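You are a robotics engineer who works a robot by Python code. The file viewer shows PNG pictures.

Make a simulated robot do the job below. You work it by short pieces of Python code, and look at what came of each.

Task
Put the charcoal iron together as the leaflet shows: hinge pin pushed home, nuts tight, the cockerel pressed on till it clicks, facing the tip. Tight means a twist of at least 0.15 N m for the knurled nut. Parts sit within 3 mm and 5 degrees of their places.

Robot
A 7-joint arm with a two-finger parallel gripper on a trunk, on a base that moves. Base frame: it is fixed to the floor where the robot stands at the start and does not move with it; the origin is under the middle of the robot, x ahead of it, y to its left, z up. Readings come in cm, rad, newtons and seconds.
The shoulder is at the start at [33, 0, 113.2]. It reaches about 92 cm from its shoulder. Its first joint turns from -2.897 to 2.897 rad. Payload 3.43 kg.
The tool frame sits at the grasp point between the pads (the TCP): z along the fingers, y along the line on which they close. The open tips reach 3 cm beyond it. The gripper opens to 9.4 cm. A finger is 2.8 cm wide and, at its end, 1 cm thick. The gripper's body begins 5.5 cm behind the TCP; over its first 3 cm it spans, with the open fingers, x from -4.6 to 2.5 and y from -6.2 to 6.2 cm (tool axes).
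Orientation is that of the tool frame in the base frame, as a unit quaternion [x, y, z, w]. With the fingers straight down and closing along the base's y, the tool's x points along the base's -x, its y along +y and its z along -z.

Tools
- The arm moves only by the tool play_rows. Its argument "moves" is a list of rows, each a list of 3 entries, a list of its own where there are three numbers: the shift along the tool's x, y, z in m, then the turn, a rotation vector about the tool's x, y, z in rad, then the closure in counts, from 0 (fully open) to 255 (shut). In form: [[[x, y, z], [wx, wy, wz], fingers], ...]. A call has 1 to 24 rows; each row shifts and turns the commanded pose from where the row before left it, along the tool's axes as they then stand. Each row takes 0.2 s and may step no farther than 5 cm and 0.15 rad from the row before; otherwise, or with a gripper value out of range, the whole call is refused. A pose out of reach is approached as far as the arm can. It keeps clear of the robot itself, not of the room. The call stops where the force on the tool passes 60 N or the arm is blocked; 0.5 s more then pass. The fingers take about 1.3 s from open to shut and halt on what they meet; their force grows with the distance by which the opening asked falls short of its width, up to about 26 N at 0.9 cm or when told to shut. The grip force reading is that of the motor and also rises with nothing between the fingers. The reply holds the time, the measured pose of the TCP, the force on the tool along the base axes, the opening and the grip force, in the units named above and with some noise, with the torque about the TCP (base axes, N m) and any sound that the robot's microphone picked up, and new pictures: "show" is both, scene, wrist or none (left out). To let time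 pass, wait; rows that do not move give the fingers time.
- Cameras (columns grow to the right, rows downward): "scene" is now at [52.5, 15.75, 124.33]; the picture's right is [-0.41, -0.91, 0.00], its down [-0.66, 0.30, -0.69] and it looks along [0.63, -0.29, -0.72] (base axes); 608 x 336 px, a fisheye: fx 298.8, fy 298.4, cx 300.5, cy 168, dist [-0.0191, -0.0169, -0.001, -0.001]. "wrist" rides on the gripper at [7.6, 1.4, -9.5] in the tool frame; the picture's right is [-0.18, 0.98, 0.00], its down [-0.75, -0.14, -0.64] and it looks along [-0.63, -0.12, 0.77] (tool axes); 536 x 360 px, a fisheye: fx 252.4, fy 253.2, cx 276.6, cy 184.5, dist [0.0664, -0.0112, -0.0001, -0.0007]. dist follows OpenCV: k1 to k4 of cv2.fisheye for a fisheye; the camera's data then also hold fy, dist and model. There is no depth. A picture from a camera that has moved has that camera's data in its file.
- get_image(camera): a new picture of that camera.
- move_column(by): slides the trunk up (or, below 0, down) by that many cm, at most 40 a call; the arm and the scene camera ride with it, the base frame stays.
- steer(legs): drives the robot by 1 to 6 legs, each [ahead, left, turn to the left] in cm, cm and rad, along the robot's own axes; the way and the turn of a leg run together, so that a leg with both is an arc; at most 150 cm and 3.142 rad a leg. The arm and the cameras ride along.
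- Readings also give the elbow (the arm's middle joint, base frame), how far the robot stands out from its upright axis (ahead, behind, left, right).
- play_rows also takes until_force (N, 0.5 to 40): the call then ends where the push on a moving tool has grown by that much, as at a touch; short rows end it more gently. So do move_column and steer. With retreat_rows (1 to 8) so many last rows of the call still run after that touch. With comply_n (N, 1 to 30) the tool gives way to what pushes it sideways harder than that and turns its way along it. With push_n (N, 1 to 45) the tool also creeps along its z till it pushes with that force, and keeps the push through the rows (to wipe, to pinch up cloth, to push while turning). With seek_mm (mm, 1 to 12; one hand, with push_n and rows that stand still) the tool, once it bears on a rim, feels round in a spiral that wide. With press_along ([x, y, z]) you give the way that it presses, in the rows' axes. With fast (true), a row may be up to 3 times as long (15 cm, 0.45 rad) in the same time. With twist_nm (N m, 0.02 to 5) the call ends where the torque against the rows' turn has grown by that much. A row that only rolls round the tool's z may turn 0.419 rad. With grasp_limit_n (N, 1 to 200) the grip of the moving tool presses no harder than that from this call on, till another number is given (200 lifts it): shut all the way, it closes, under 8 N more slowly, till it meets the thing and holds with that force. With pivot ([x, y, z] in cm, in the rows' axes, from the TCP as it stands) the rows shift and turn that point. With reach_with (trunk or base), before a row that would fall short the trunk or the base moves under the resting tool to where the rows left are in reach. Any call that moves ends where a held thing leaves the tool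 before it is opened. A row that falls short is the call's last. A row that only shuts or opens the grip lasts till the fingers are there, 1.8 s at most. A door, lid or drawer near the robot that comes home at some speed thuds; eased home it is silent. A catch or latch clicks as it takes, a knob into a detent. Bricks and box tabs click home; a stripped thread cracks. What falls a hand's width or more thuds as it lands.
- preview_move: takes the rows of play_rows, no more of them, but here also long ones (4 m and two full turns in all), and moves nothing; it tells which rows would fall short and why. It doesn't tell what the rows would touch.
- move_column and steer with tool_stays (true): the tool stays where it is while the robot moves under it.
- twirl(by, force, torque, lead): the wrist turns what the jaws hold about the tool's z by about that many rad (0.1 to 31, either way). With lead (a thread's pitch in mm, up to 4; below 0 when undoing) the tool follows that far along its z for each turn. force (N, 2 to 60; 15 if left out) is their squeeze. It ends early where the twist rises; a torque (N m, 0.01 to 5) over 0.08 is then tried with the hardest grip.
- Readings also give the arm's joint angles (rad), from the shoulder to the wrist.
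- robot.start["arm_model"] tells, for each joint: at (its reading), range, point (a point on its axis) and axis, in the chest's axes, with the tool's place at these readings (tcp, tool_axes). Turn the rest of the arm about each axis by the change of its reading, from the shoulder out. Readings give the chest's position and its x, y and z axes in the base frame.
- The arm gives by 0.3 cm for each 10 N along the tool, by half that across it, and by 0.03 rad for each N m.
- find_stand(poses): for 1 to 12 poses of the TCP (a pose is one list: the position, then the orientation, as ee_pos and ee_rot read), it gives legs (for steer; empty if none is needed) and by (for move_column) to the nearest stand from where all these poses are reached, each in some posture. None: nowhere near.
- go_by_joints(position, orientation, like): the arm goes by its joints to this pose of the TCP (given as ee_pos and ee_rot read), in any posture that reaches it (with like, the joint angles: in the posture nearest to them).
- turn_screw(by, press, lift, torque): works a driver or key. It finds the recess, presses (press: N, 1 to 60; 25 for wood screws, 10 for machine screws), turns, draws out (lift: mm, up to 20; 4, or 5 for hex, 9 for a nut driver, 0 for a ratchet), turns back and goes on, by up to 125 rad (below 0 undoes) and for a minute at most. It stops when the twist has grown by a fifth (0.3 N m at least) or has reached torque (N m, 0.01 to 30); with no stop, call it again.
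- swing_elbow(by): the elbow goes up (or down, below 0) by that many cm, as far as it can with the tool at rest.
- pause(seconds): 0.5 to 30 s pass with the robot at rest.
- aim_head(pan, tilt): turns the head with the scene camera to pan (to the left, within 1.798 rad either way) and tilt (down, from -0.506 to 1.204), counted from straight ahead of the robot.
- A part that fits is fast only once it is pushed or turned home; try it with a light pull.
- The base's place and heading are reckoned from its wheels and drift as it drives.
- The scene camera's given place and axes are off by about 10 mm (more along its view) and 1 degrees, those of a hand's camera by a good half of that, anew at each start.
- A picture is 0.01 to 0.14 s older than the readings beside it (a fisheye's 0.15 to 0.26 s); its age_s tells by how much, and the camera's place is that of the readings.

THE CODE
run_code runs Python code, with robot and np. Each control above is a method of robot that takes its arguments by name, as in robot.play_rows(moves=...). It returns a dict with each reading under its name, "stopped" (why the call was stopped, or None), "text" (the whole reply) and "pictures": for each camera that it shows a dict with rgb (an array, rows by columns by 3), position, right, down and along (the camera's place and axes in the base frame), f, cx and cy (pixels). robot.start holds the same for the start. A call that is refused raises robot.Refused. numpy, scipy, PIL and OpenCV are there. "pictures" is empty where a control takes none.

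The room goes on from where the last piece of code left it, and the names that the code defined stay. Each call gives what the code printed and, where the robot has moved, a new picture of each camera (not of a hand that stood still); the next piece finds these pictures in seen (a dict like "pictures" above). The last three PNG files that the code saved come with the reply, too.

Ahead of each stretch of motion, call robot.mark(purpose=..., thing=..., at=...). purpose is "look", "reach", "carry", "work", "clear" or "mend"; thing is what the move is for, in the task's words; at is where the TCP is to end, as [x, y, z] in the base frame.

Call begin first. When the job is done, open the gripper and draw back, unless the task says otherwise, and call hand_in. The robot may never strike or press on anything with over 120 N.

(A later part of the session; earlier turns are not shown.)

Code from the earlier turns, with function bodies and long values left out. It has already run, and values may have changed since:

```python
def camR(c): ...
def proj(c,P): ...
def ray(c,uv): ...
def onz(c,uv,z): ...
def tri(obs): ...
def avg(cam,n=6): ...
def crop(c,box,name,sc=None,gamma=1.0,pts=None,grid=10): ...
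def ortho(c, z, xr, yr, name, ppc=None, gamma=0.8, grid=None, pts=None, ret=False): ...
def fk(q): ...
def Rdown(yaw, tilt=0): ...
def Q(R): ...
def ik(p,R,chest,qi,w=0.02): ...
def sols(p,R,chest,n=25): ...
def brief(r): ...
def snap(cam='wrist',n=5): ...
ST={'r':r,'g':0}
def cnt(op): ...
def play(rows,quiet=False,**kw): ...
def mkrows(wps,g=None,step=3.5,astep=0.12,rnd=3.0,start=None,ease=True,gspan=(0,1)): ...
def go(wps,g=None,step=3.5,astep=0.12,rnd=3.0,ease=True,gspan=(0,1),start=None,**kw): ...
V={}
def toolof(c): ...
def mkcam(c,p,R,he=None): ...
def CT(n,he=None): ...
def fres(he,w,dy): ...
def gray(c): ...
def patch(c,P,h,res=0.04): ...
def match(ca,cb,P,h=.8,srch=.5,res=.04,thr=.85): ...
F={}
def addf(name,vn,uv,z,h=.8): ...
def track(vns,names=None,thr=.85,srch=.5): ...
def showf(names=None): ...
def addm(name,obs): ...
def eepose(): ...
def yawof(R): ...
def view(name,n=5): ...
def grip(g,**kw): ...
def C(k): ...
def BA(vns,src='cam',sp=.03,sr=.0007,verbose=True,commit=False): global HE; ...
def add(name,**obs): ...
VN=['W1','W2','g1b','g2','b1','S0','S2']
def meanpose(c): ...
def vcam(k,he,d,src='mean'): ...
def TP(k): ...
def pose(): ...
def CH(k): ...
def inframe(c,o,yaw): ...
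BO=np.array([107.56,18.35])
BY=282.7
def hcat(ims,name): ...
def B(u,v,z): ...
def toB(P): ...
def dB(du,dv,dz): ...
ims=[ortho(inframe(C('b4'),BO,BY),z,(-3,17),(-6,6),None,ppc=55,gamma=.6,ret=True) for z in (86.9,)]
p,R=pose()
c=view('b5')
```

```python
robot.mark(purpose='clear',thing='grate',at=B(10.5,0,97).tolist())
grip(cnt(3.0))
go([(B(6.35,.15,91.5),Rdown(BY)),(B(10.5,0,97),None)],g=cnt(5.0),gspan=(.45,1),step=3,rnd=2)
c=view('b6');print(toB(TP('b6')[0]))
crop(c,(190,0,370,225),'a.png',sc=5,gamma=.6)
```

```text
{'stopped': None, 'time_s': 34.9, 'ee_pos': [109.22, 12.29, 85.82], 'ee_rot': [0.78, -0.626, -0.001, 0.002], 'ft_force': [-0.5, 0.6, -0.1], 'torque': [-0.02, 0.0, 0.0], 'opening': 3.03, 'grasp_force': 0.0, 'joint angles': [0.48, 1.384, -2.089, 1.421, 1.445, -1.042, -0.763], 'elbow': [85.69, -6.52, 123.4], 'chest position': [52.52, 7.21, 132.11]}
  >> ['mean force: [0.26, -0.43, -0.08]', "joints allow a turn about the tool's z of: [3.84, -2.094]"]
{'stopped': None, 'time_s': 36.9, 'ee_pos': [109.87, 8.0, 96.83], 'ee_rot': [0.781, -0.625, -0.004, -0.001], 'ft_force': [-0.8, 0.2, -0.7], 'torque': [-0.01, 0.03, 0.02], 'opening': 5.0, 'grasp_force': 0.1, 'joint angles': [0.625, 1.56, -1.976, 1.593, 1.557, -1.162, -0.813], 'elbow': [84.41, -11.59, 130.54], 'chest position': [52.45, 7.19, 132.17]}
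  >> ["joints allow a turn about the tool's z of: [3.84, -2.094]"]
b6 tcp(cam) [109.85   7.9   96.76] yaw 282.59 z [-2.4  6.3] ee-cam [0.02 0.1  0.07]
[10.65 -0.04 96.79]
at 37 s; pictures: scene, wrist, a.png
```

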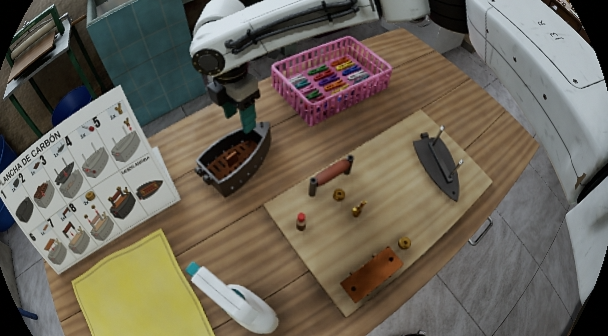

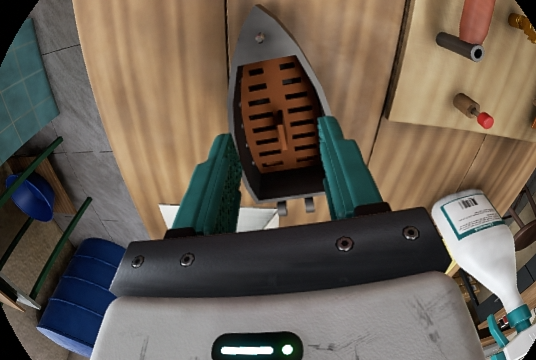

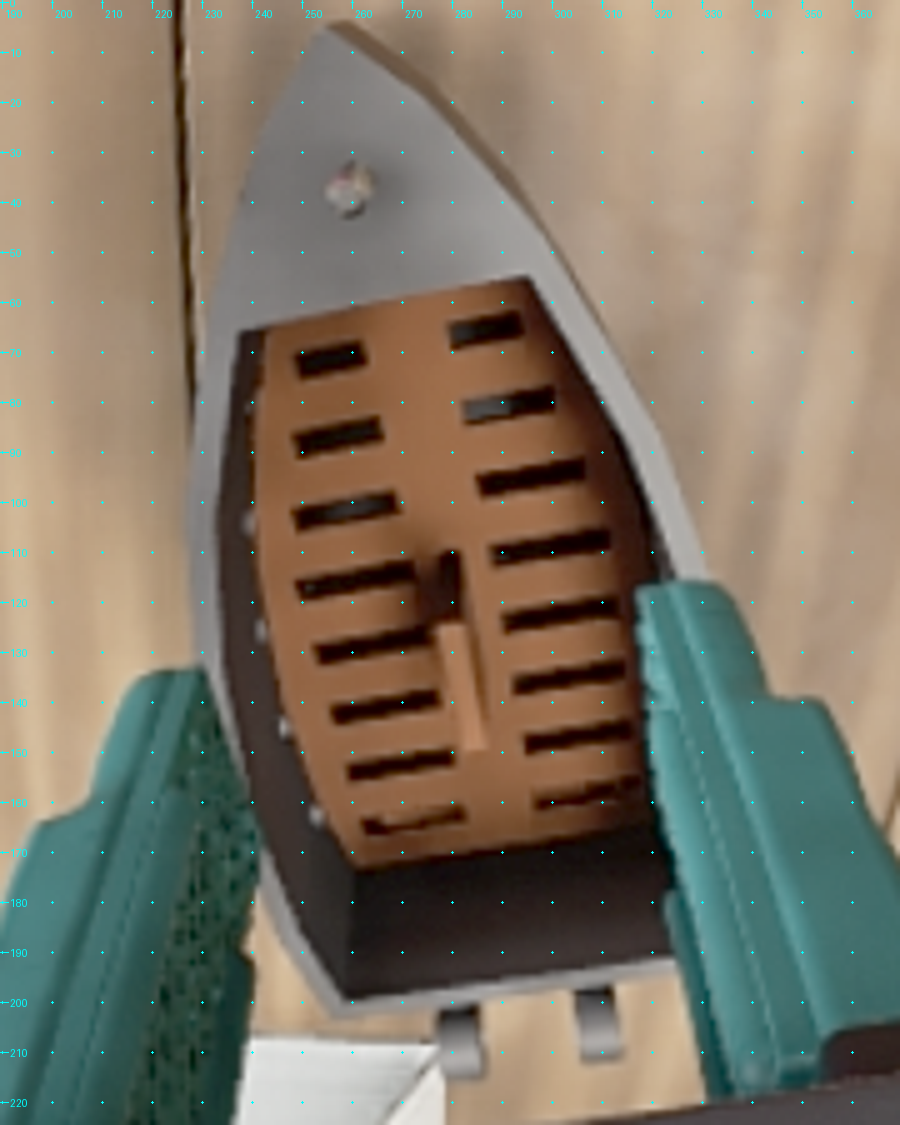

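```python
crop(V['g1b'],(15,0,175,225),'a.png',sc=5,gamma=.6)
crop(V['W2'],(115,0,215,140),'b.png',sc=8,gamma=.6)
crop(V['b6'],(375,0,536,145),'c.png',sc=7,gamma=.7)
```

```text
at 37 s; pictures: a.png, b.png, c.png
```

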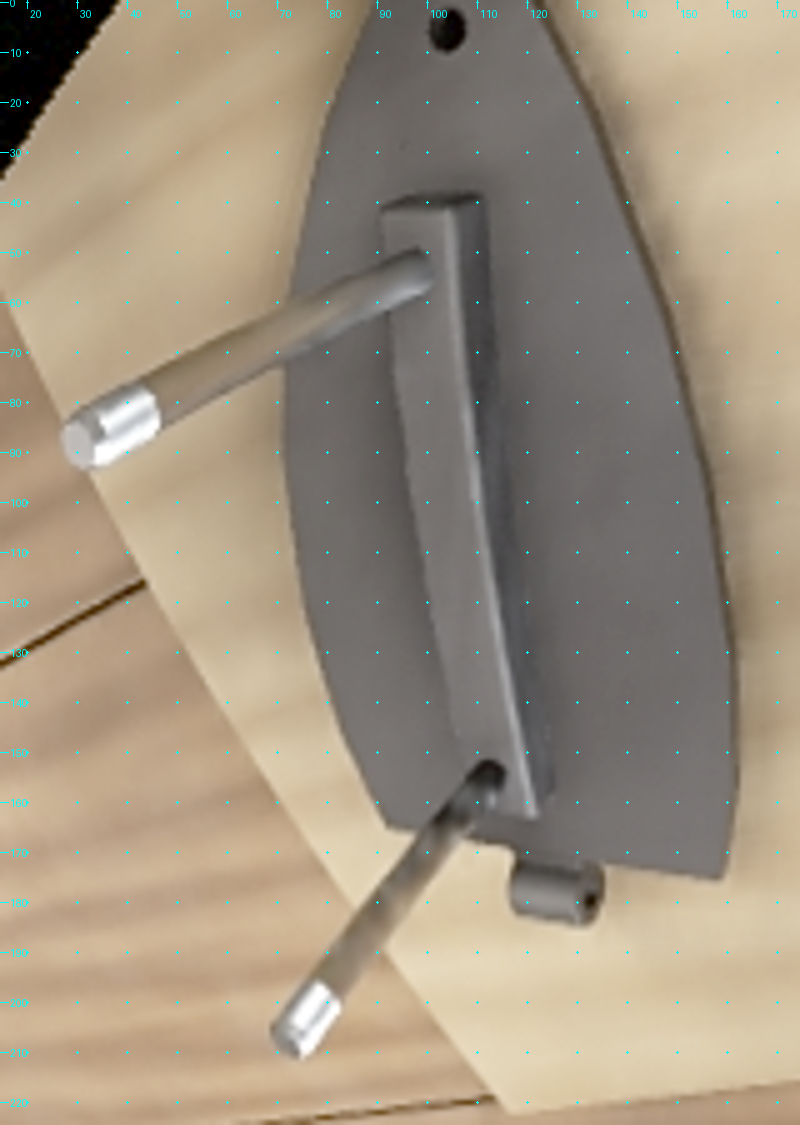

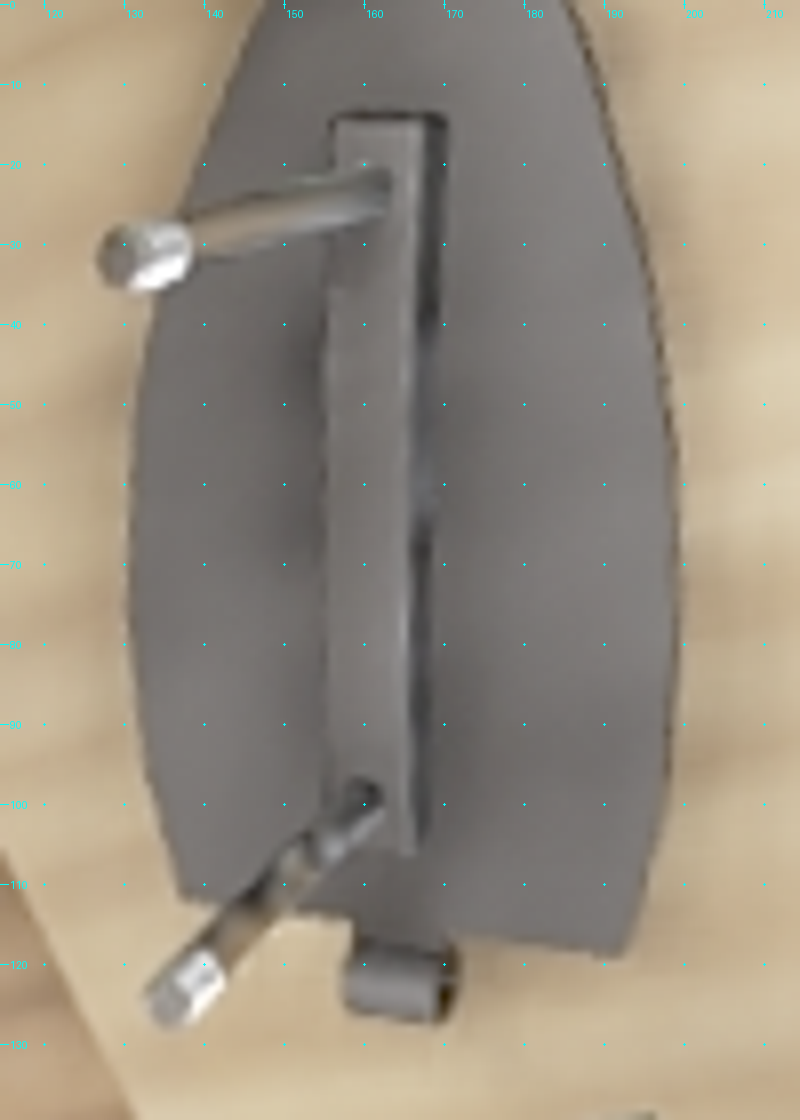

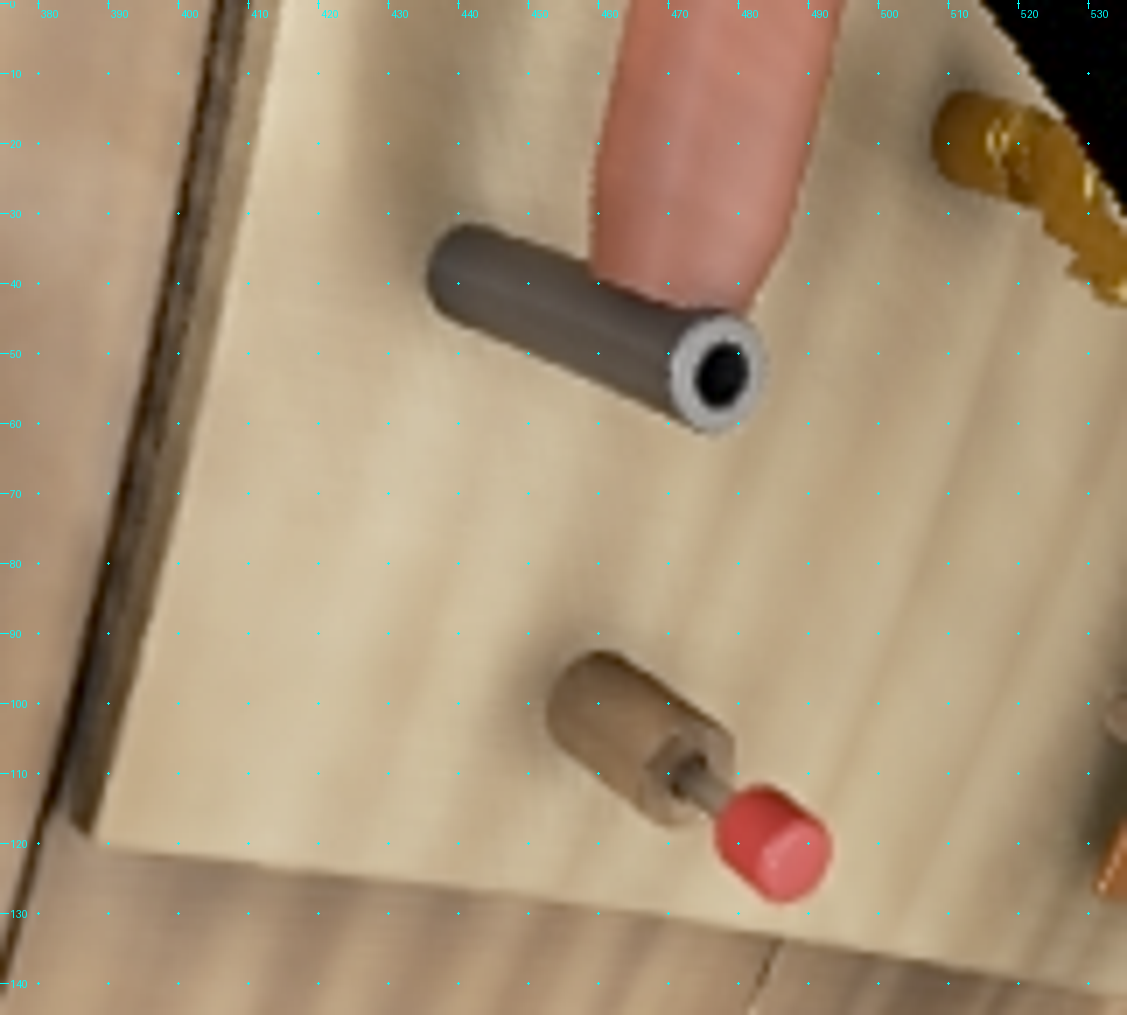

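```python
add('lidhole',g1b=(104,5.3))
add('studF',g1b=(30.2,88.2),W2=(129.2,31.6),S2=(461.5,160.6),S0=(455,136.5))
add('studR',g1b=(72.3,207.6),W2=(135.5,125.2),S2=(442.5,127),S0=(436.3,105),W1=(269,165))
add('lidRL',g1b=(91.6,165),W2=(137,112),S0=(438,128.5));add('lidRR',g1b=(158.6,175.6),W2=(192,119.2),S2=(412.7,140.7),S0=(405.8,127.3))
add('ridFR',g1b=(105,41.3),W2=(167,14.3));add('ridFL',g1b=(91.2,42),W2=(156.2,14.6));add('ridRR',g1b=(121.7,163),W2=(166,106.3))
add('lidKn',g1b=(132.6,179.7),W2=(170.5,122.3),S0=(417,124.3))
add('handleL',b6=(477.5,52.8));add('pinT',b6=(488,122.7));add('bcFL',b6=(387.6,120.8))
add('iFL',b6=(237.2,65.6),b5=(169.7,27.5));add('iFR',b6=(295.6,54.6));add('iRL',b6=(258.3,199.3));add('postT',b6=(259,38));add('tip',b6=(254.5,4))
add('kn1',W2=(497.8,179.5),g1b=(531.3,233.5));add('kn2',W2=(494.6,191.6),g1b=(527.6,244.3))
VN+=['b5','b6']
BA(VN,'mean',.07,.002,commit=True)
showf(['lidhole','studF','studR','lidRL','lidRR','ridFR','ridFL','ridRR','lidKn','handleL','pinT','bcFL','iFL','iFR','iRL','iRR','postT','tip','kn1','kn2'])
for n in ['iFL','iFR','iRL','iRR','postT','tip','kn1','kn2']: print(n,toB(F[n]['P']))
ims=[ortho(inframe(C('b6'),BO,BY),z,(-4,20),(-6,6),None,ppc=48,gamma=.6,ret=True) for z in (86.8,87.8)]
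hcat(ims,'b.png')
```

```text
mean cost 99.1 rms 0.22 he [ 0.03 -0.04 -0.46] [ 0.94 -0.54 -2.88] [1.35 0.05]
    W1 [-0.01  0.02 -0.  ] [ 0.59 -0.4  -0.76]
    W2 [-0.    0.02  0.1 ] [1.4  0.64 2.73]
    g1b [ 0.01 -0.07 -0.06] [-1.87  0.73 -4.52]
    g2 [ 0.04  0.02 -0.03] [ 0.09 -0.52  0.5 ]
    b1 [-0.   -0.03  0.02] [ 0.82  0.56 -0.51]
    S0 [ 0.47 -1.18 -1.1 ] [-4.52 24.81  4.47]
    S2 [-0.13 -1.02 -1.42] [-1.89 20.77  7.7 ]
    b5 [-0.01 -0.03 -0.01] [ 0.07  0.01 -0.16]
    b6 [-0.02  0.06 -0.  ] [-0.16 -0.44  1.28]
lidhole [ 72.47 -26.78  81.96] W1(-0.0,0.1) S2(-0.1,0.1) S0(-0.2,0.1) g1b(-0.9,-0.1)
studF [ 76.03 -28.03  90.77] g1b(0.9,-0.4) W2(0.8,0.1) S2(0.2,-0.1) S0(0.4,-0.2)
studR [ 85.33 -31.85  90.65] g1b(0.9,-0.1) W2(0.2,0.1) S2(0.1,-0.5) S0(0.5,0.2) W1(0.3,-0.2)
lidRL [ 86.42 -37.12  81.83] g1b(-0.2,-0.4) W2(-0.3,-0.0) S0(-0.3,-0.1)
lidRR [ 89.65 -29.08  81.91] g1b(-0.3,0.2) W2(-0.0,0.1) S2(-0.0,0.2) S0(-0.1,-0.1)
ridFR [ 75.34 -27.12  83.  ] g1b(-0.2,-0.5) W2(0.1,0.3)
ridFL [ 74.89 -28.44  82.99] g1b(-0.1,-0.2) W2(0.0,0.1)
ridRR [ 86.41 -31.38  83.28] g1b(-0.0,-0.0) W2(0.0,0.0)
lidKn [ 89.21 -32.23  82.3 ] g1b(-0.2,-0.4) W2(0.1,0.1) S0(-0.0,-0.1)
handleL [92.79  1.31 87.18] g1b(-0.1,0.1) W2(0.4,0.4) b1(-0.2,0.1) S2(0.3,0.2) S0(0.0,0.1) b6(-0.1,0.0)
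pinT [87.77  7.78 86.87] b1(0.1,-0.1) W2(-0.0,-0.2) S2(-0.2,0.1) S0(0.1,-0.2) b6(-0.0,-0.0)
bcFL [96.65 11.73 80.98] W2(0.0,-0.3) S2(-0.3,-0.2) b6(0.2,-0.3)
iFL [113.     5.07  86.77] b1(-0.1,-0.4) S2(0.0,-0.0) S0(-0.4,-0.1) b6(0.3,-0.2) b5(0.4,-0.7)
iFR [108.58   4.13  86.79] b1(0.0,0.4) S2(0.4,0.0) S0(0.1,0.0) b6(-0.5,0.5)
iRL [111.4   19.26  86.78] W2(0.1,-0.1) g1b(-0.5,0.2) S2(0.1,0.4) S0(-0.2,-0.3) b6(0.3,0.0)
iRR [104.02  17.61  86.81] W2(0.1,0.2) g1b(0.1,0.2) S2(0.1,-0.0) S0(0.1,0.3)
postT [111.2    2.67  88.63] b1(-0.4,-0.0) S2(-0.2,0.3) S0(0.2,-0.2) b6(0.5,0.2)
tip [111.72   0.37  86.6 ] b1(0.7,-0.3) S2(-0.2,-0.1) S0(0.0,-0.1) b6(-0.1,-0.4)
kn1 [106.14  20.19  86.41] W2(-0.7,0.5) g1b(0.9,-0.6)
kn2 [108.62  20.46  86.79] W2(0.1,-0.1) g1b(-0.2,0.1)
iFL [14.14  2.41 86.77]
iFR [14.13 -2.17 86.8 ]
iRL [-0.05  3.96 86.76]
iRR [-0.06 -3.61 86.8 ]
postT [16.1   0.13 88.58]
tip [18.44  0.1  86.66]
kn1 [-1.89 -1.21 86.54]
kn2 [-1.84  1.52 86.78]
at 37 s; pictures: b.png
```

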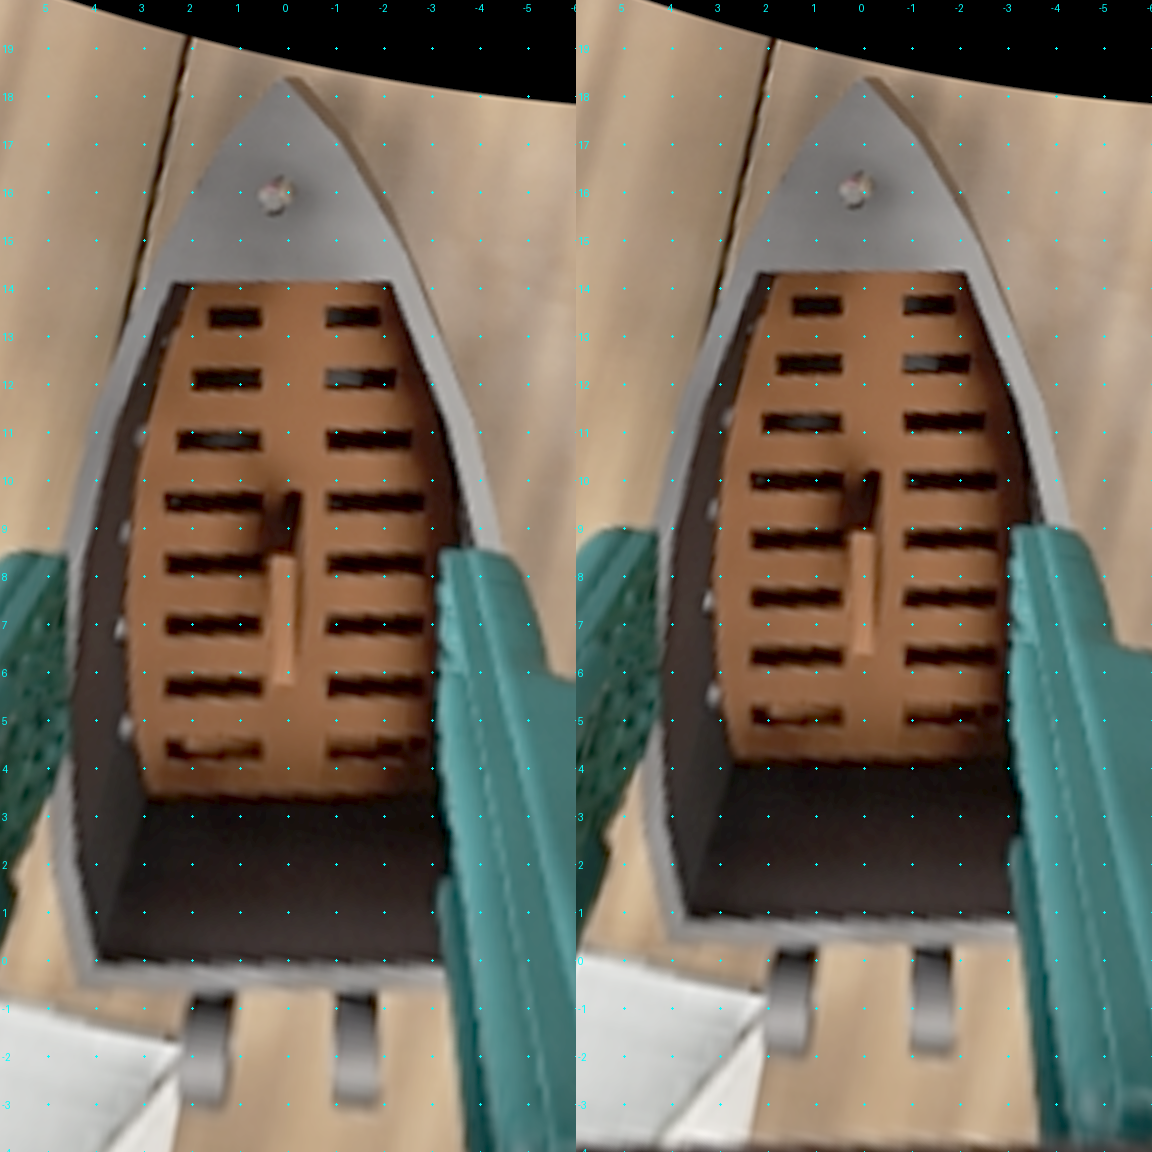

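```python
BO=B(0,.12,0)[:2]
robot.mark(purpose='reach',thing='lid',at=[79.4,-29.4,85.1])
go([([95,-10,99],Rdown(222)),([79.4,-29.4,97],Rdown(158.2)),([79.4,-29.4,89.5],None)],g=cnt(3.6),step=4,astep=.135,rnd=2.5)
c=view('l1')
LO=np.array([80.68,-29.94]);LY=158.2
ims=[ortho(inframe(C('l1'),LO,LY),z,(-11,11),(-6,6),None,ppc=52,gamma=.6,ret=True) for z in (81.9,83.1)]
hcat(ims,'b.png')
```

```text
{'stopped': None, 'time_s': 41.5, 'ee_pos': [79.57, -29.63, 89.7], 'ee_rot': [0.188, 0.982, -0.001, 0.002], 'ft_force': [0.0, 0.4, 0.4], 'torque': [0.0, 0.01, -0.01], 'opening': 3.51, 'grasp_force': 0.1, 'joint angles': [1.688, 1.58, -2.236, 1.979, 1.274, -0.963, 0.764], 'elbow': [51.21, -29.95, 129.56], 'chest position': [52.4, 7.2, 131.8]}
  >> ["joints allow a turn about the tool's z of: [2.967, -3.84]"]
l1 tcp(cam) [ 79.51 -29.58  89.64] yaw 158.52 z [ 2.4 -3.6] ee-cam [ 0.06 -0.05  0.06]
at 42 s; pictures: scene, wrist, b.png
```

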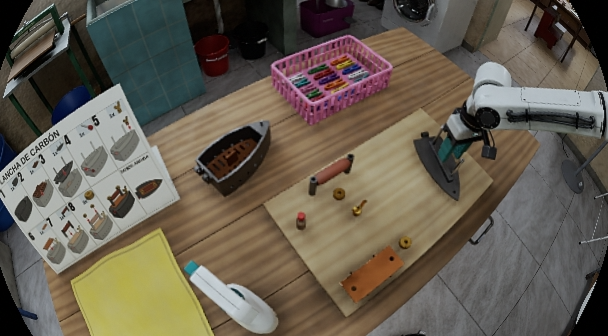

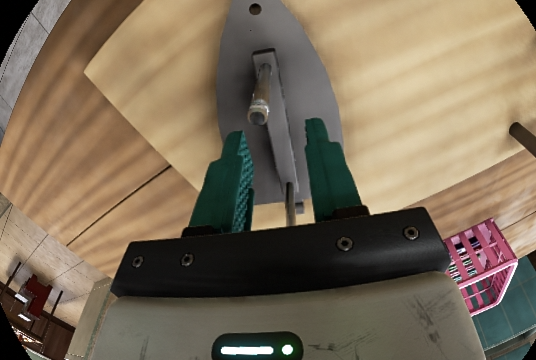

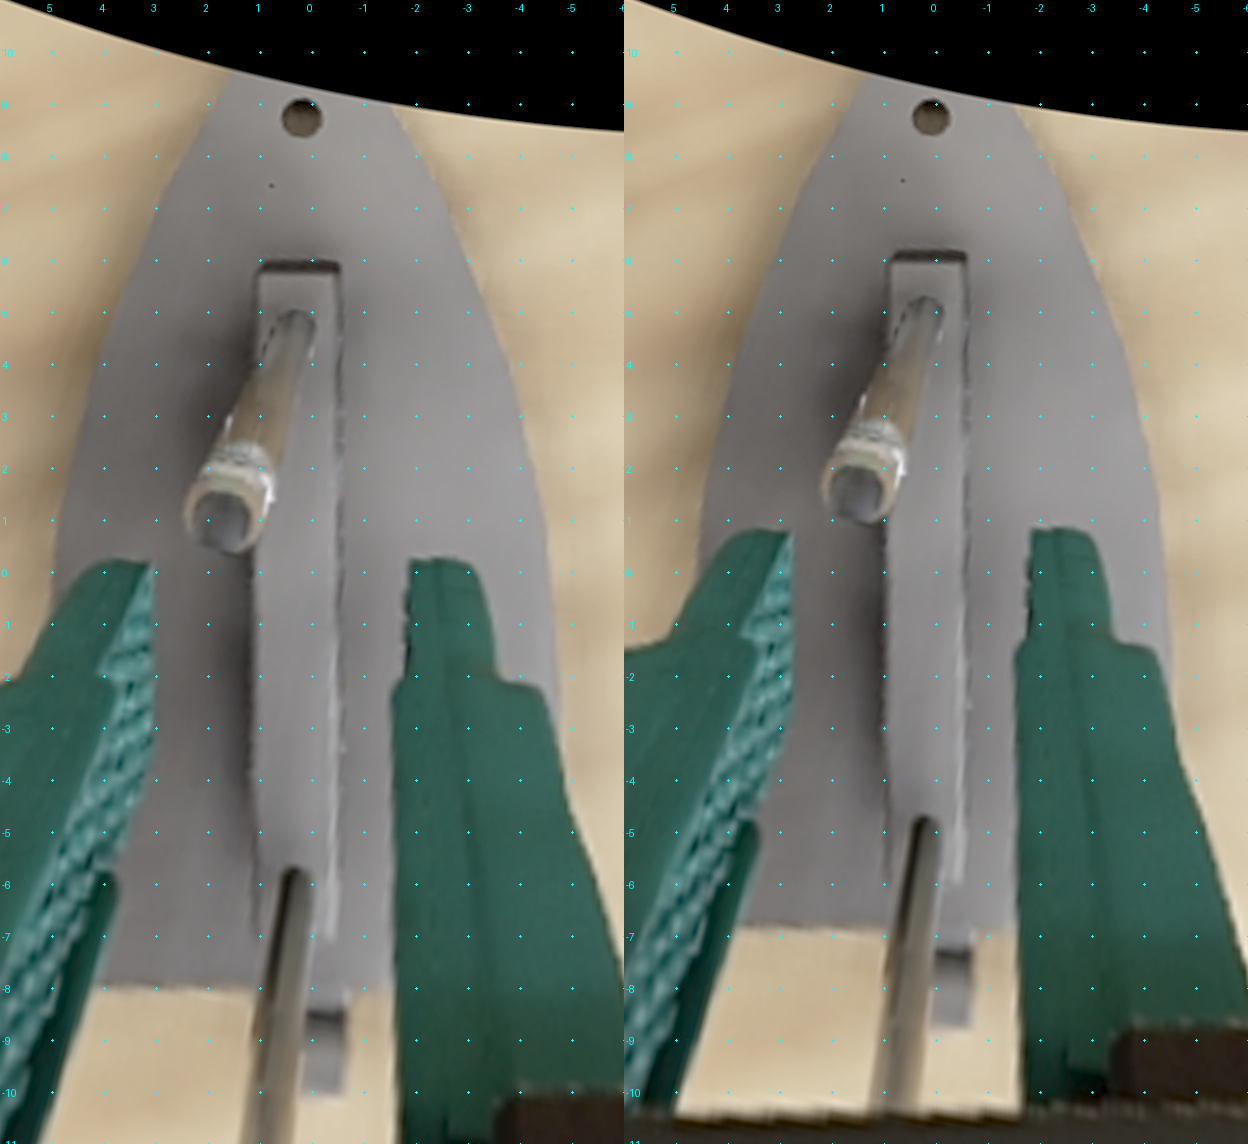

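```python
def dF(yaw,du,dv,dz):
    a=np.radians(yaw);return np.array([du*np.cos(a)-dv*np.sin(a),du*np.sin(a)+dv*np.cos(a),dz])
p,R=pose();t=p+dF(LY,.25,.08,0)
go([([t[0],t[1],88],Rdown(158.1)),([t[0],t[1],85.15],None)],step=1.0,rnd=.5,until_force=4)
c=view('l2')
ims=[ortho(CH('l2'),z-TP('l2')[0][2],(-12,9),(-6,6),None,ppc=52,gamma=.6,ret=True) for z in (81.9,83.1)]
hcat(ims,'b.png')
```

```text
{'stopped': None, 'time_s': 43.9, 'ee_pos': [79.24, -29.45, 85.25], 'ee_rot': [0.192, 0.981, -0.002, 0.001], 'ft_force': [-1.5, -0.8, 1.4], 'torque': [0.0, 0.05, 0.04], 'opening': 3.5, 'grasp_force': 0.0, 'joint angles': [1.702, 1.445, -2.255, 1.89, 1.176, -0.983, 0.745], 'elbow': [50.69, -29.52, 125.13], 'chest position': [52.41, 7.29, 132.3]}
  >> ["joints allow a turn about the tool's z of: [3.142, -3.84]"]
l2 tcp(cam) [ 78.97 -29.45  85.25] yaw 158.03 z [ 1.5 -4.9] ee-cam [ 0.27  0.   -0.  ]
at 44 s; pictures: scene, wrist, b.png
```

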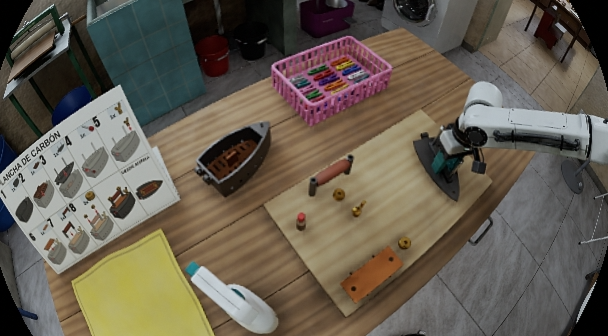

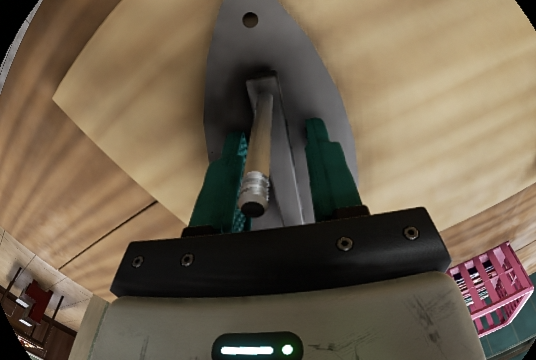

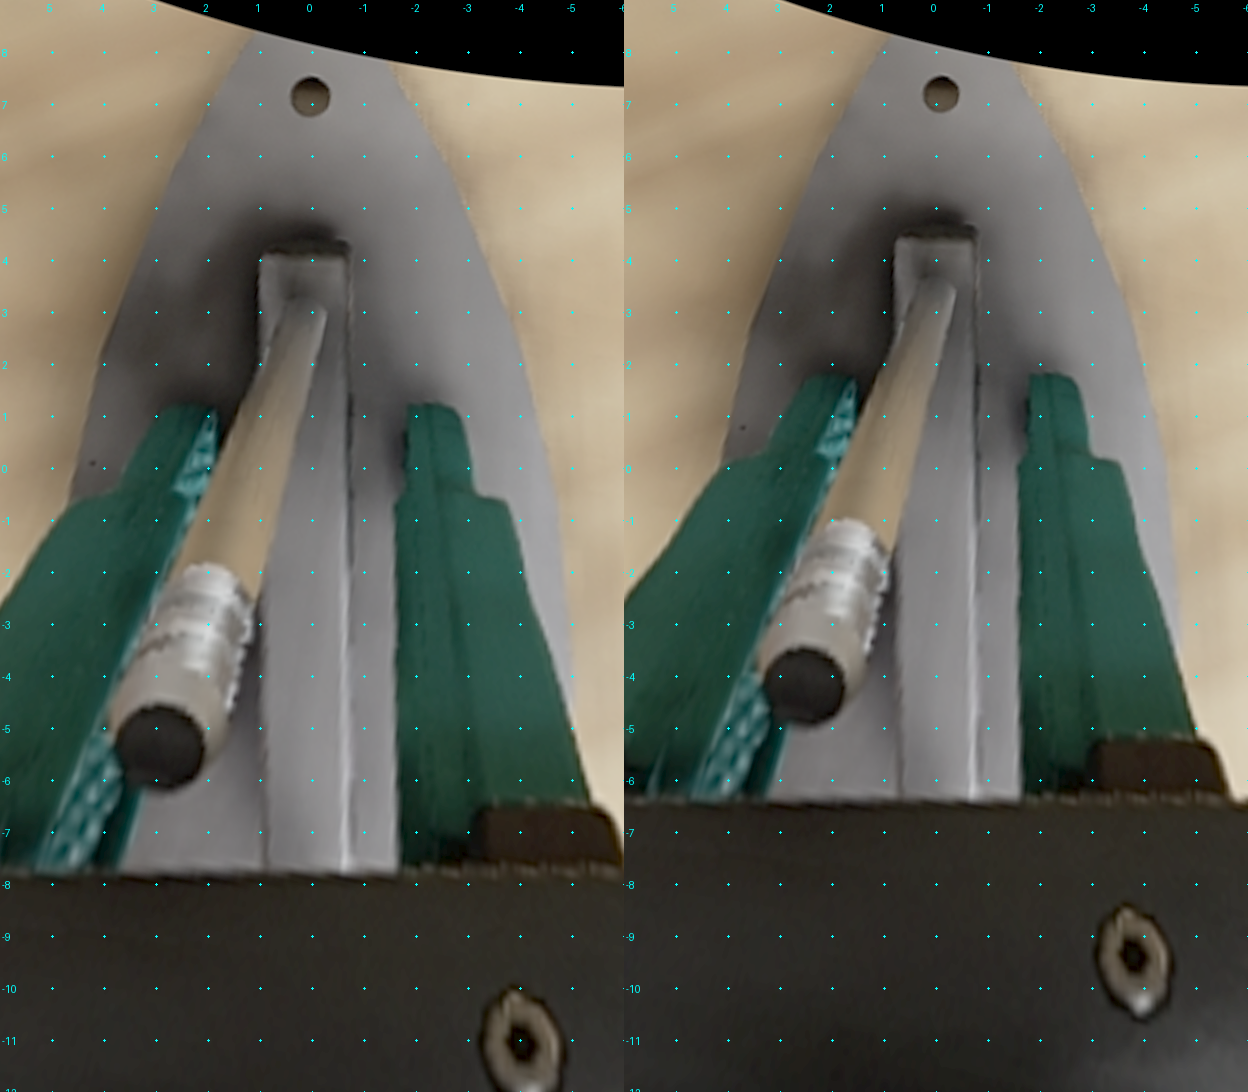

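```python
play([[[0,0,.0015],[0,0,0],ST['g']],[[0,0,0],[0,0,0],255]])
c=view('l3')
robot.mark(purpose='carry',thing='lid',at=B(8.9,0,90.6).tolist())
p,R=pose()
go([(p+[0,0,7],None),([95,-10,96.5],Rdown(222)),(B(8.9,0,96.5),Rdown(BY)),(B(8.9,0,94.2),None)],step=3.5,astep=.125,rnd=2.5)
c=view('l4');print(toB(TP('l4')[0]),yawof(TP('l4')[1]))
zl=81.9-TP('l3')[0][2];print(zl)
ims=[ortho(CH(k),zl,(-9,9),(-6,6),None,ppc=52,gamma=.6,ret=True) for k in ('l3','l4')]
hcat(ims,'b.png')
```

```text
{'stopped': None, 'time_s': 45.0, 'ee_pos': [79.28, -29.44, 85.26], 'ee_rot': [0.19, 0.982, 0.0, 0.0], 'ft_force': [-0.8, 0.3, 4.3], 'torque': [0.06, 0.02, 0.0], 'opening': 1.59, 'grasp_force': 26.0, 'joint angles': [1.7, 1.445, -2.255, 1.888, 1.18, -0.983, 0.744], 'elbow': [50.8, -29.58, 125.22], 'chest position': [52.4, 7.3, 132.3]}
  >> ["joints allow a turn about the tool's z of: [3.142, -3.84]"]
l3 tcp(cam) [ 79.01 -29.45  85.26] yaw 158.05 z [ 0.9 -4. ] ee-cam [ 0.27  0.01 -0.  ]
{'stopped': None, 'time_s': 50.6, 'ee_pos': [110.04, 9.64, 94.03], 'ee_rot': [0.78, -0.625, 0.0, 0.001], 'ft_force': [0.2, -0.6, -7.0], 'torque': [-0.14, -0.06, -0.03], 'opening': 1.59, 'grasp_force': 25.7, 'joint angles': [0.583, 1.506, -1.988, 1.553, 1.51, -1.155, -0.791], 'elbow': [85.06, -10.07, 128.35], 'chest position': [52.46, 7.11, 131.99]}
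  >> ["joints allow a turn about the tool's z of: [3.84, -2.094]"]
l4 tcp(cam) [109.99   9.56  94.02] yaw 282.69 z [-1.5 -1. ] ee-cam [0.05 0.08 0.01]
[ 9.08  0.35 94.03] 282.6396812597974
-3.3614135397568248
at 51 s; pictures: scene, wrist, b.png
```

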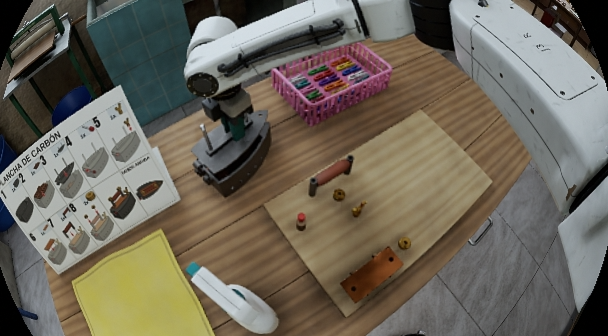

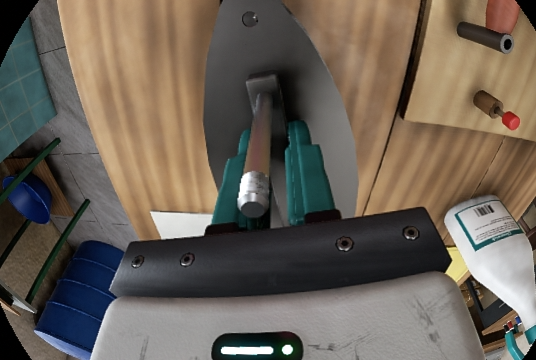

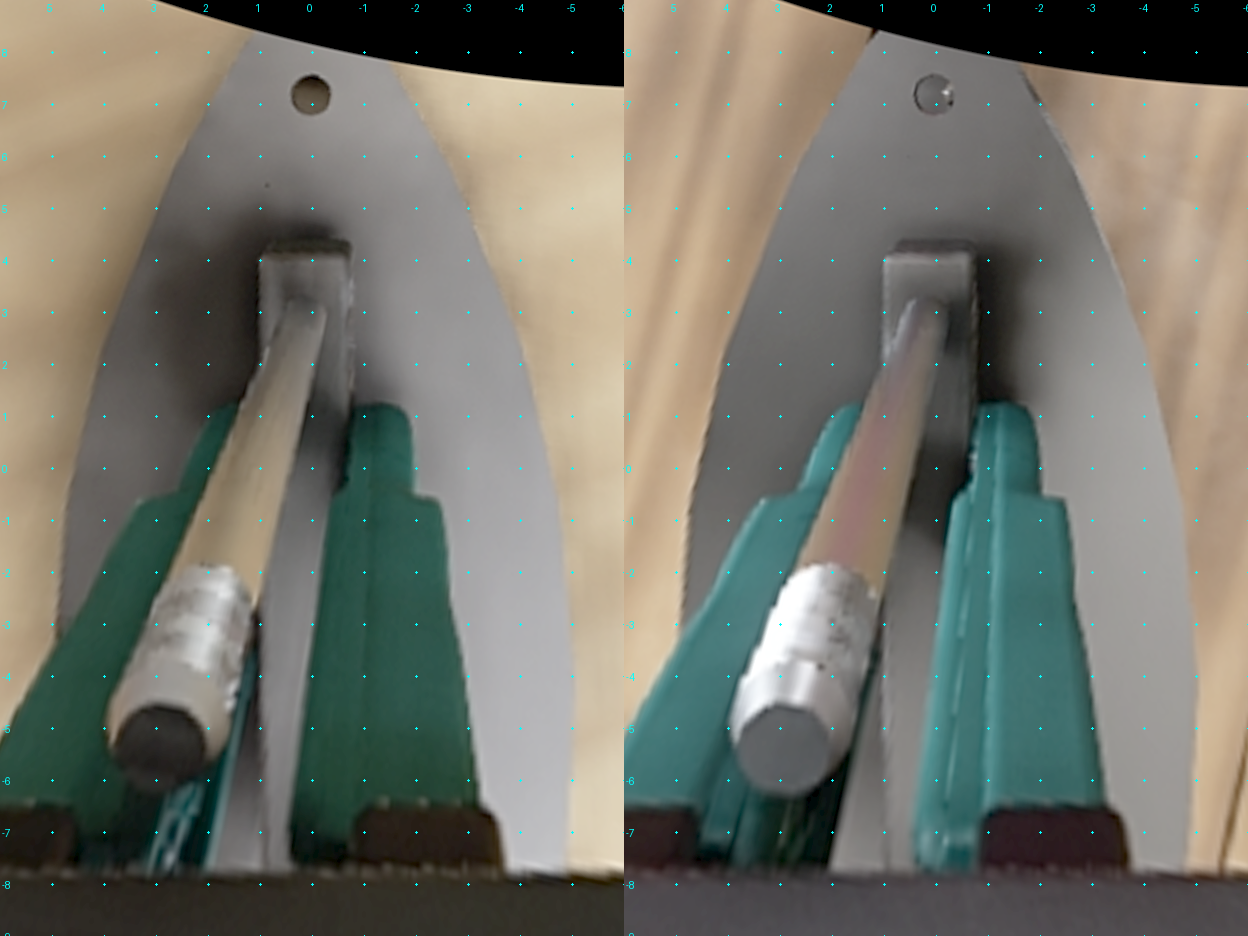

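```python
go([(B(8.92,0.02,93.4),Rdown(BY)),(B(8.92,0.02,92.7),None)],step=.5,rnd=.1,ease=False,until_force=4)
c=view('l5');print(toB(TP('l5')[0]),yawof(TP('l5')[1]))
ims=[ortho(CH(k),-3.1,(5,9),(-3,3),None,ppc=130,gamma=.7,ret=True,grid=.5) for k in ('l4','l5')]
hcat(ims,'b.png')
S5=snap('scene');crop(S5,(180,105,285,205),'a.png',sc=10,gamma=.6)
```

```text
{'stopped': None, 'time_s': 51.6, 'ee_pos': [109.43, 9.71, 92.71], 'ee_rot': [0.78, -0.626, -0.001, 0.001], 'ft_force': [0.1, 0.2, -7.4], 'torque': [-0.14, -0.04, -0.04], 'opening': 1.59, 'grasp_force': 25.9, 'joint angles': [0.585, 1.485, -2.002, 1.555, 1.485, -1.143, -0.777], 'elbow': [85.03, -9.87, 127.34], 'chest position': [52.46, 7.12, 131.99]}
  >> ["joints allow a turn about the tool's z of: [3.84, -2.094]"]
l5 tcp(cam) [109.48   9.74  92.66] yaw 282.62 z [-1.4 -0.3] ee-cam [-0.05 -0.03  0.05]
[ 8.83 -0.17 92.68] 282.5606501988978
at 52 s; pictures: scene, wrist, b.png, a.png
```

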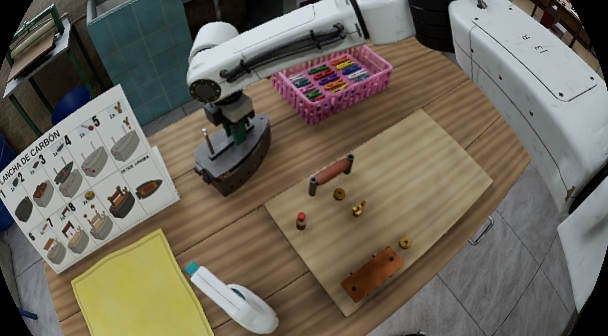

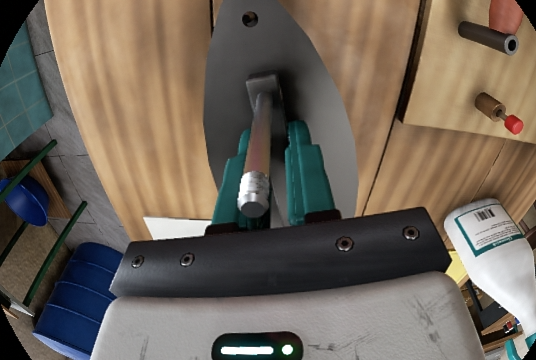

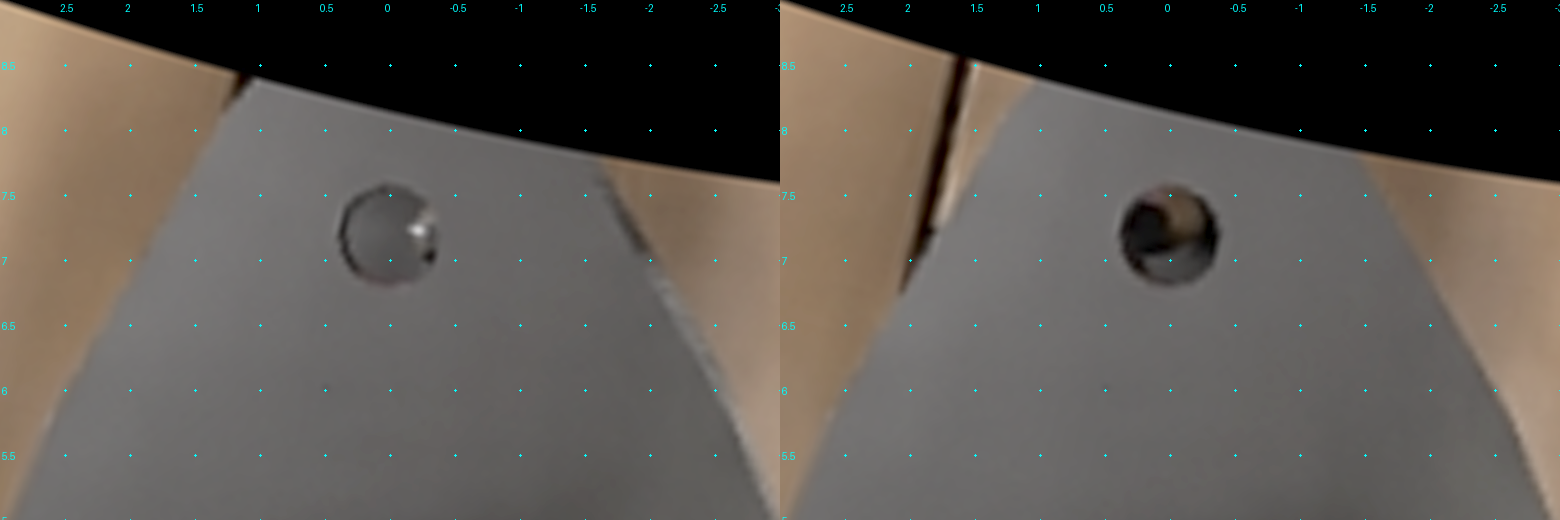

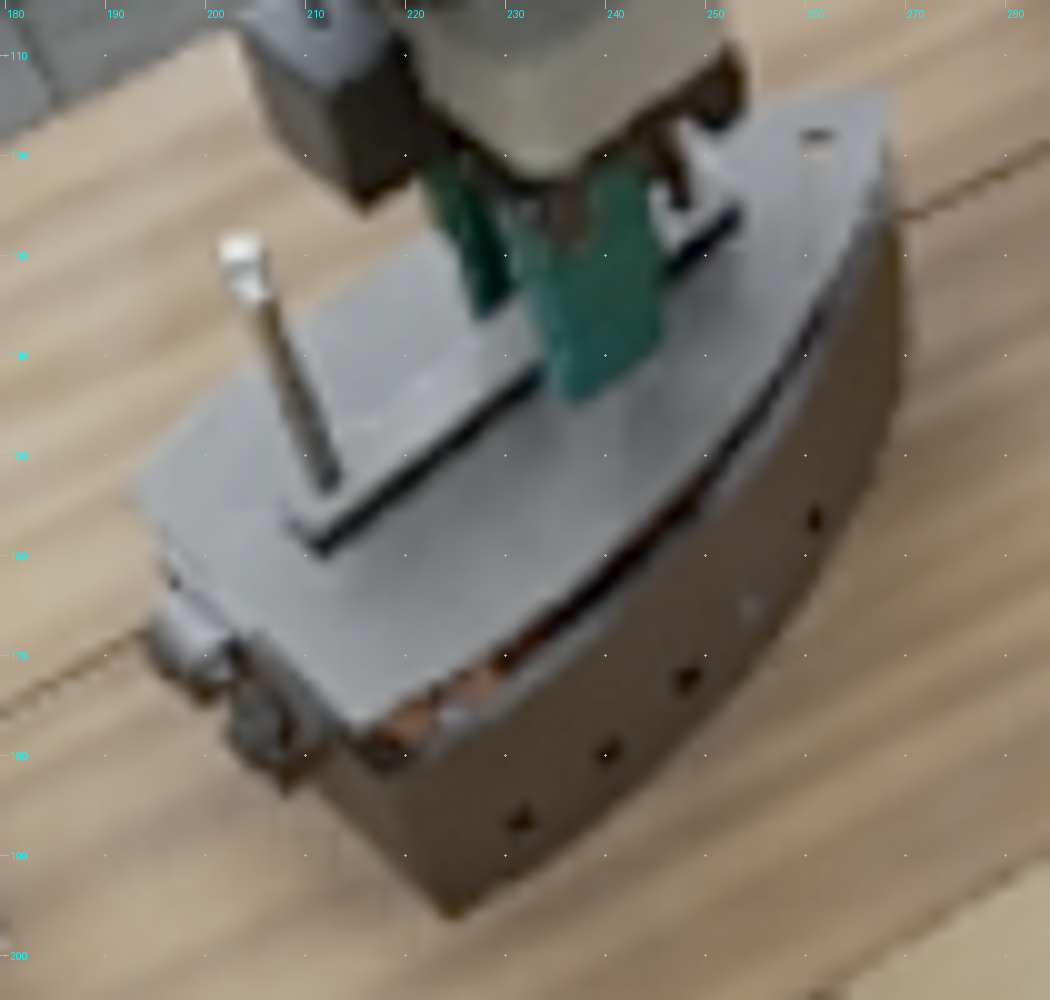

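```python
from scipy.ndimage import gaussian_filter1d,map_coordinates
def samp(c,P):
    uv=proj(c,P);return np.stack([map_coordinates(c['rgb'][...,i].astype(float),[uv[...,1],uv[...,0]],order=1,mode='nearest') for i in range(3)],-1)
def edgev(c,z,u,v0,w=.5):
    vs=v0+np.arange(-w,w,.01);a=np.mean([samp(c,np.stack([0*vs+u+d,vs,0*vs+z],-1)) for d in (-.06,0,.06)],0)
    g=np.abs(gaussian_filter1d(a[:,0]-a[:,2],5,order=1));return vs[g.argmax()]
for k in ('l3','l4','l5'):
    o=[]
    for u,h in [(7,1.9),(6,2.55),(5,3.05),(4,3.5),(3,3.85),(2,4.2),(1,4.4),(0,4.6),(-1,4.7),(-2,4.8),(-2.6,4.8)]:
        a,b=edgev(CH(k),-3.1,u,h,.3),edgev(CH(k),-3.1,u,-h,.3);o.append((u,(a+b)/2,a-b))
    o=np.array(o);pf=np.polyfit(o[:,0],o[:,1],1);print(k,o[:,1],o[-1,2],np.degrees(pf[0]),pf[1])
for k in ('b3','b4','b5','b6'):
    o=[]
    for u,h in [(13.5,2.95),(12.5,3.35),(11,3.85),(10,4.15),(9,4.4),(7,4.65),(6,4.7),(5,4.75),(4.2,4.75)]:
        if k=='b6' and u<9: continue
        cc=inframe(C(k),BO,BY);a,b=edgev(cc,86.75,u,h,.35),edgev(cc,86.75,u,-h,.35);o.append((u,(a+b)/2,a-b))
    o=np.array(o);pf=np.polyfit(o[:,0],o[:,1],1);print(k,o[:,1],o[-1,2],np.degrees(pf[0]),pf[1])
```

```text
l3 [-0.02 -0.01 -0.03 -0.02 -0.02 -0.03 -0.03 -0.03 -0.03 -0.04 -0.04] 9.66 0.1164955297739432 -0.033685851318944485
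l4 [-0.06 -0.06 -0.04 -0.04 -0.02 -0.01 -0.03 -0.03 -0.02 -0.03 -0.05] 9.64 -0.13789066498095412 -0.031462829736210694
l5 [ 0.04 -0.    0.   -0.01 -0.01 -0.01 -0.02 -0.03 -0.02 -0.03 -0.04] 9.649999999999999 0.32809145411482393 -0.026206235011990053
b3 [ 0.14  0.14 -0.13  0.13  0.13  0.24  0.   -0.    0.02] 9.149999999999999 0.41430702949831144 0.00883712187664488
b4 [0.05 0.05 0.04 0.04 0.04 0.05 0.03 0.03 0.03] 9.56 0.11907602606757647 0.01971993183128273
b5 [0.01 0.01 0.01 0.02 0.02 0.02 0.02 0.02 0.02] 9.91 -0.05169414456958539 0.022839402521240632
b6 [0.05 0.01 0.02 0.01 0.01] 9.02 0.35971410446183355 -0.051315789473684086
at 52 s; pictures: none, as the robot has not moved
```

```python
p,R=pose()
go([(p+dB(0,.12,-.2),None),(p+dB(0,.12,-2.9),None)],step=.25,rnd=.01,ease=False,until_force=6)
c=view('l6');print(toB(TP('l6')[0]),yawof(TP('l6')[1]))
ims=[ortho(CH(k),-3.1,(3,9),(-3,3),None,ppc=130,gamma=.7,ret=True,grid=.5) for k in ('l5','l6')]
hcat(ims,'b.png')
S5=snap('scene');crop(S5,(180,105,285,205),'a.png',sc=10,gamma=.6)
```

```text
{'stopped': "stopped in row 7: the force on the tool changed by as much as was asked; the commanded pose now lies on the row's line, as far along as the tool got", 'time_s': 53.5, 'ee_pos': [109.5, 9.7, 91.54], 'ee_rot': [0.781, -0.624, -0.003, -0.003], 'ft_force': [0.3, 0.4, -5.2], 'torque': [0.03, 0.06, 0.06], 'opening': 1.59, 'grasp_force': 26.0, 'joint angles': [0.579, 1.473, -2.018, 1.538, 1.484, -1.117, -0.791], 'elbow': [85.24, -10.06, 126.68], 'chest position': [52.47, 7.12, 132.0]}
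  >> ["joints allow a turn about the tool's z of: [3.84, -2.094]", "stopped in row 7: the force on the tool changed by as much as was asked; the commanded pose now lies on the row's line, as far along as the tool got"]
l6 tcp(cam) [109.45   9.73  91.61] yaw 282.85 z [-1.   9.3] ee-cam [ 0.05 -0.03 -0.07]
[ 8.85 -0.15 91.58] 282.79889120911685
at 54 s; pictures: scene, wrist, b.png, a.png
```

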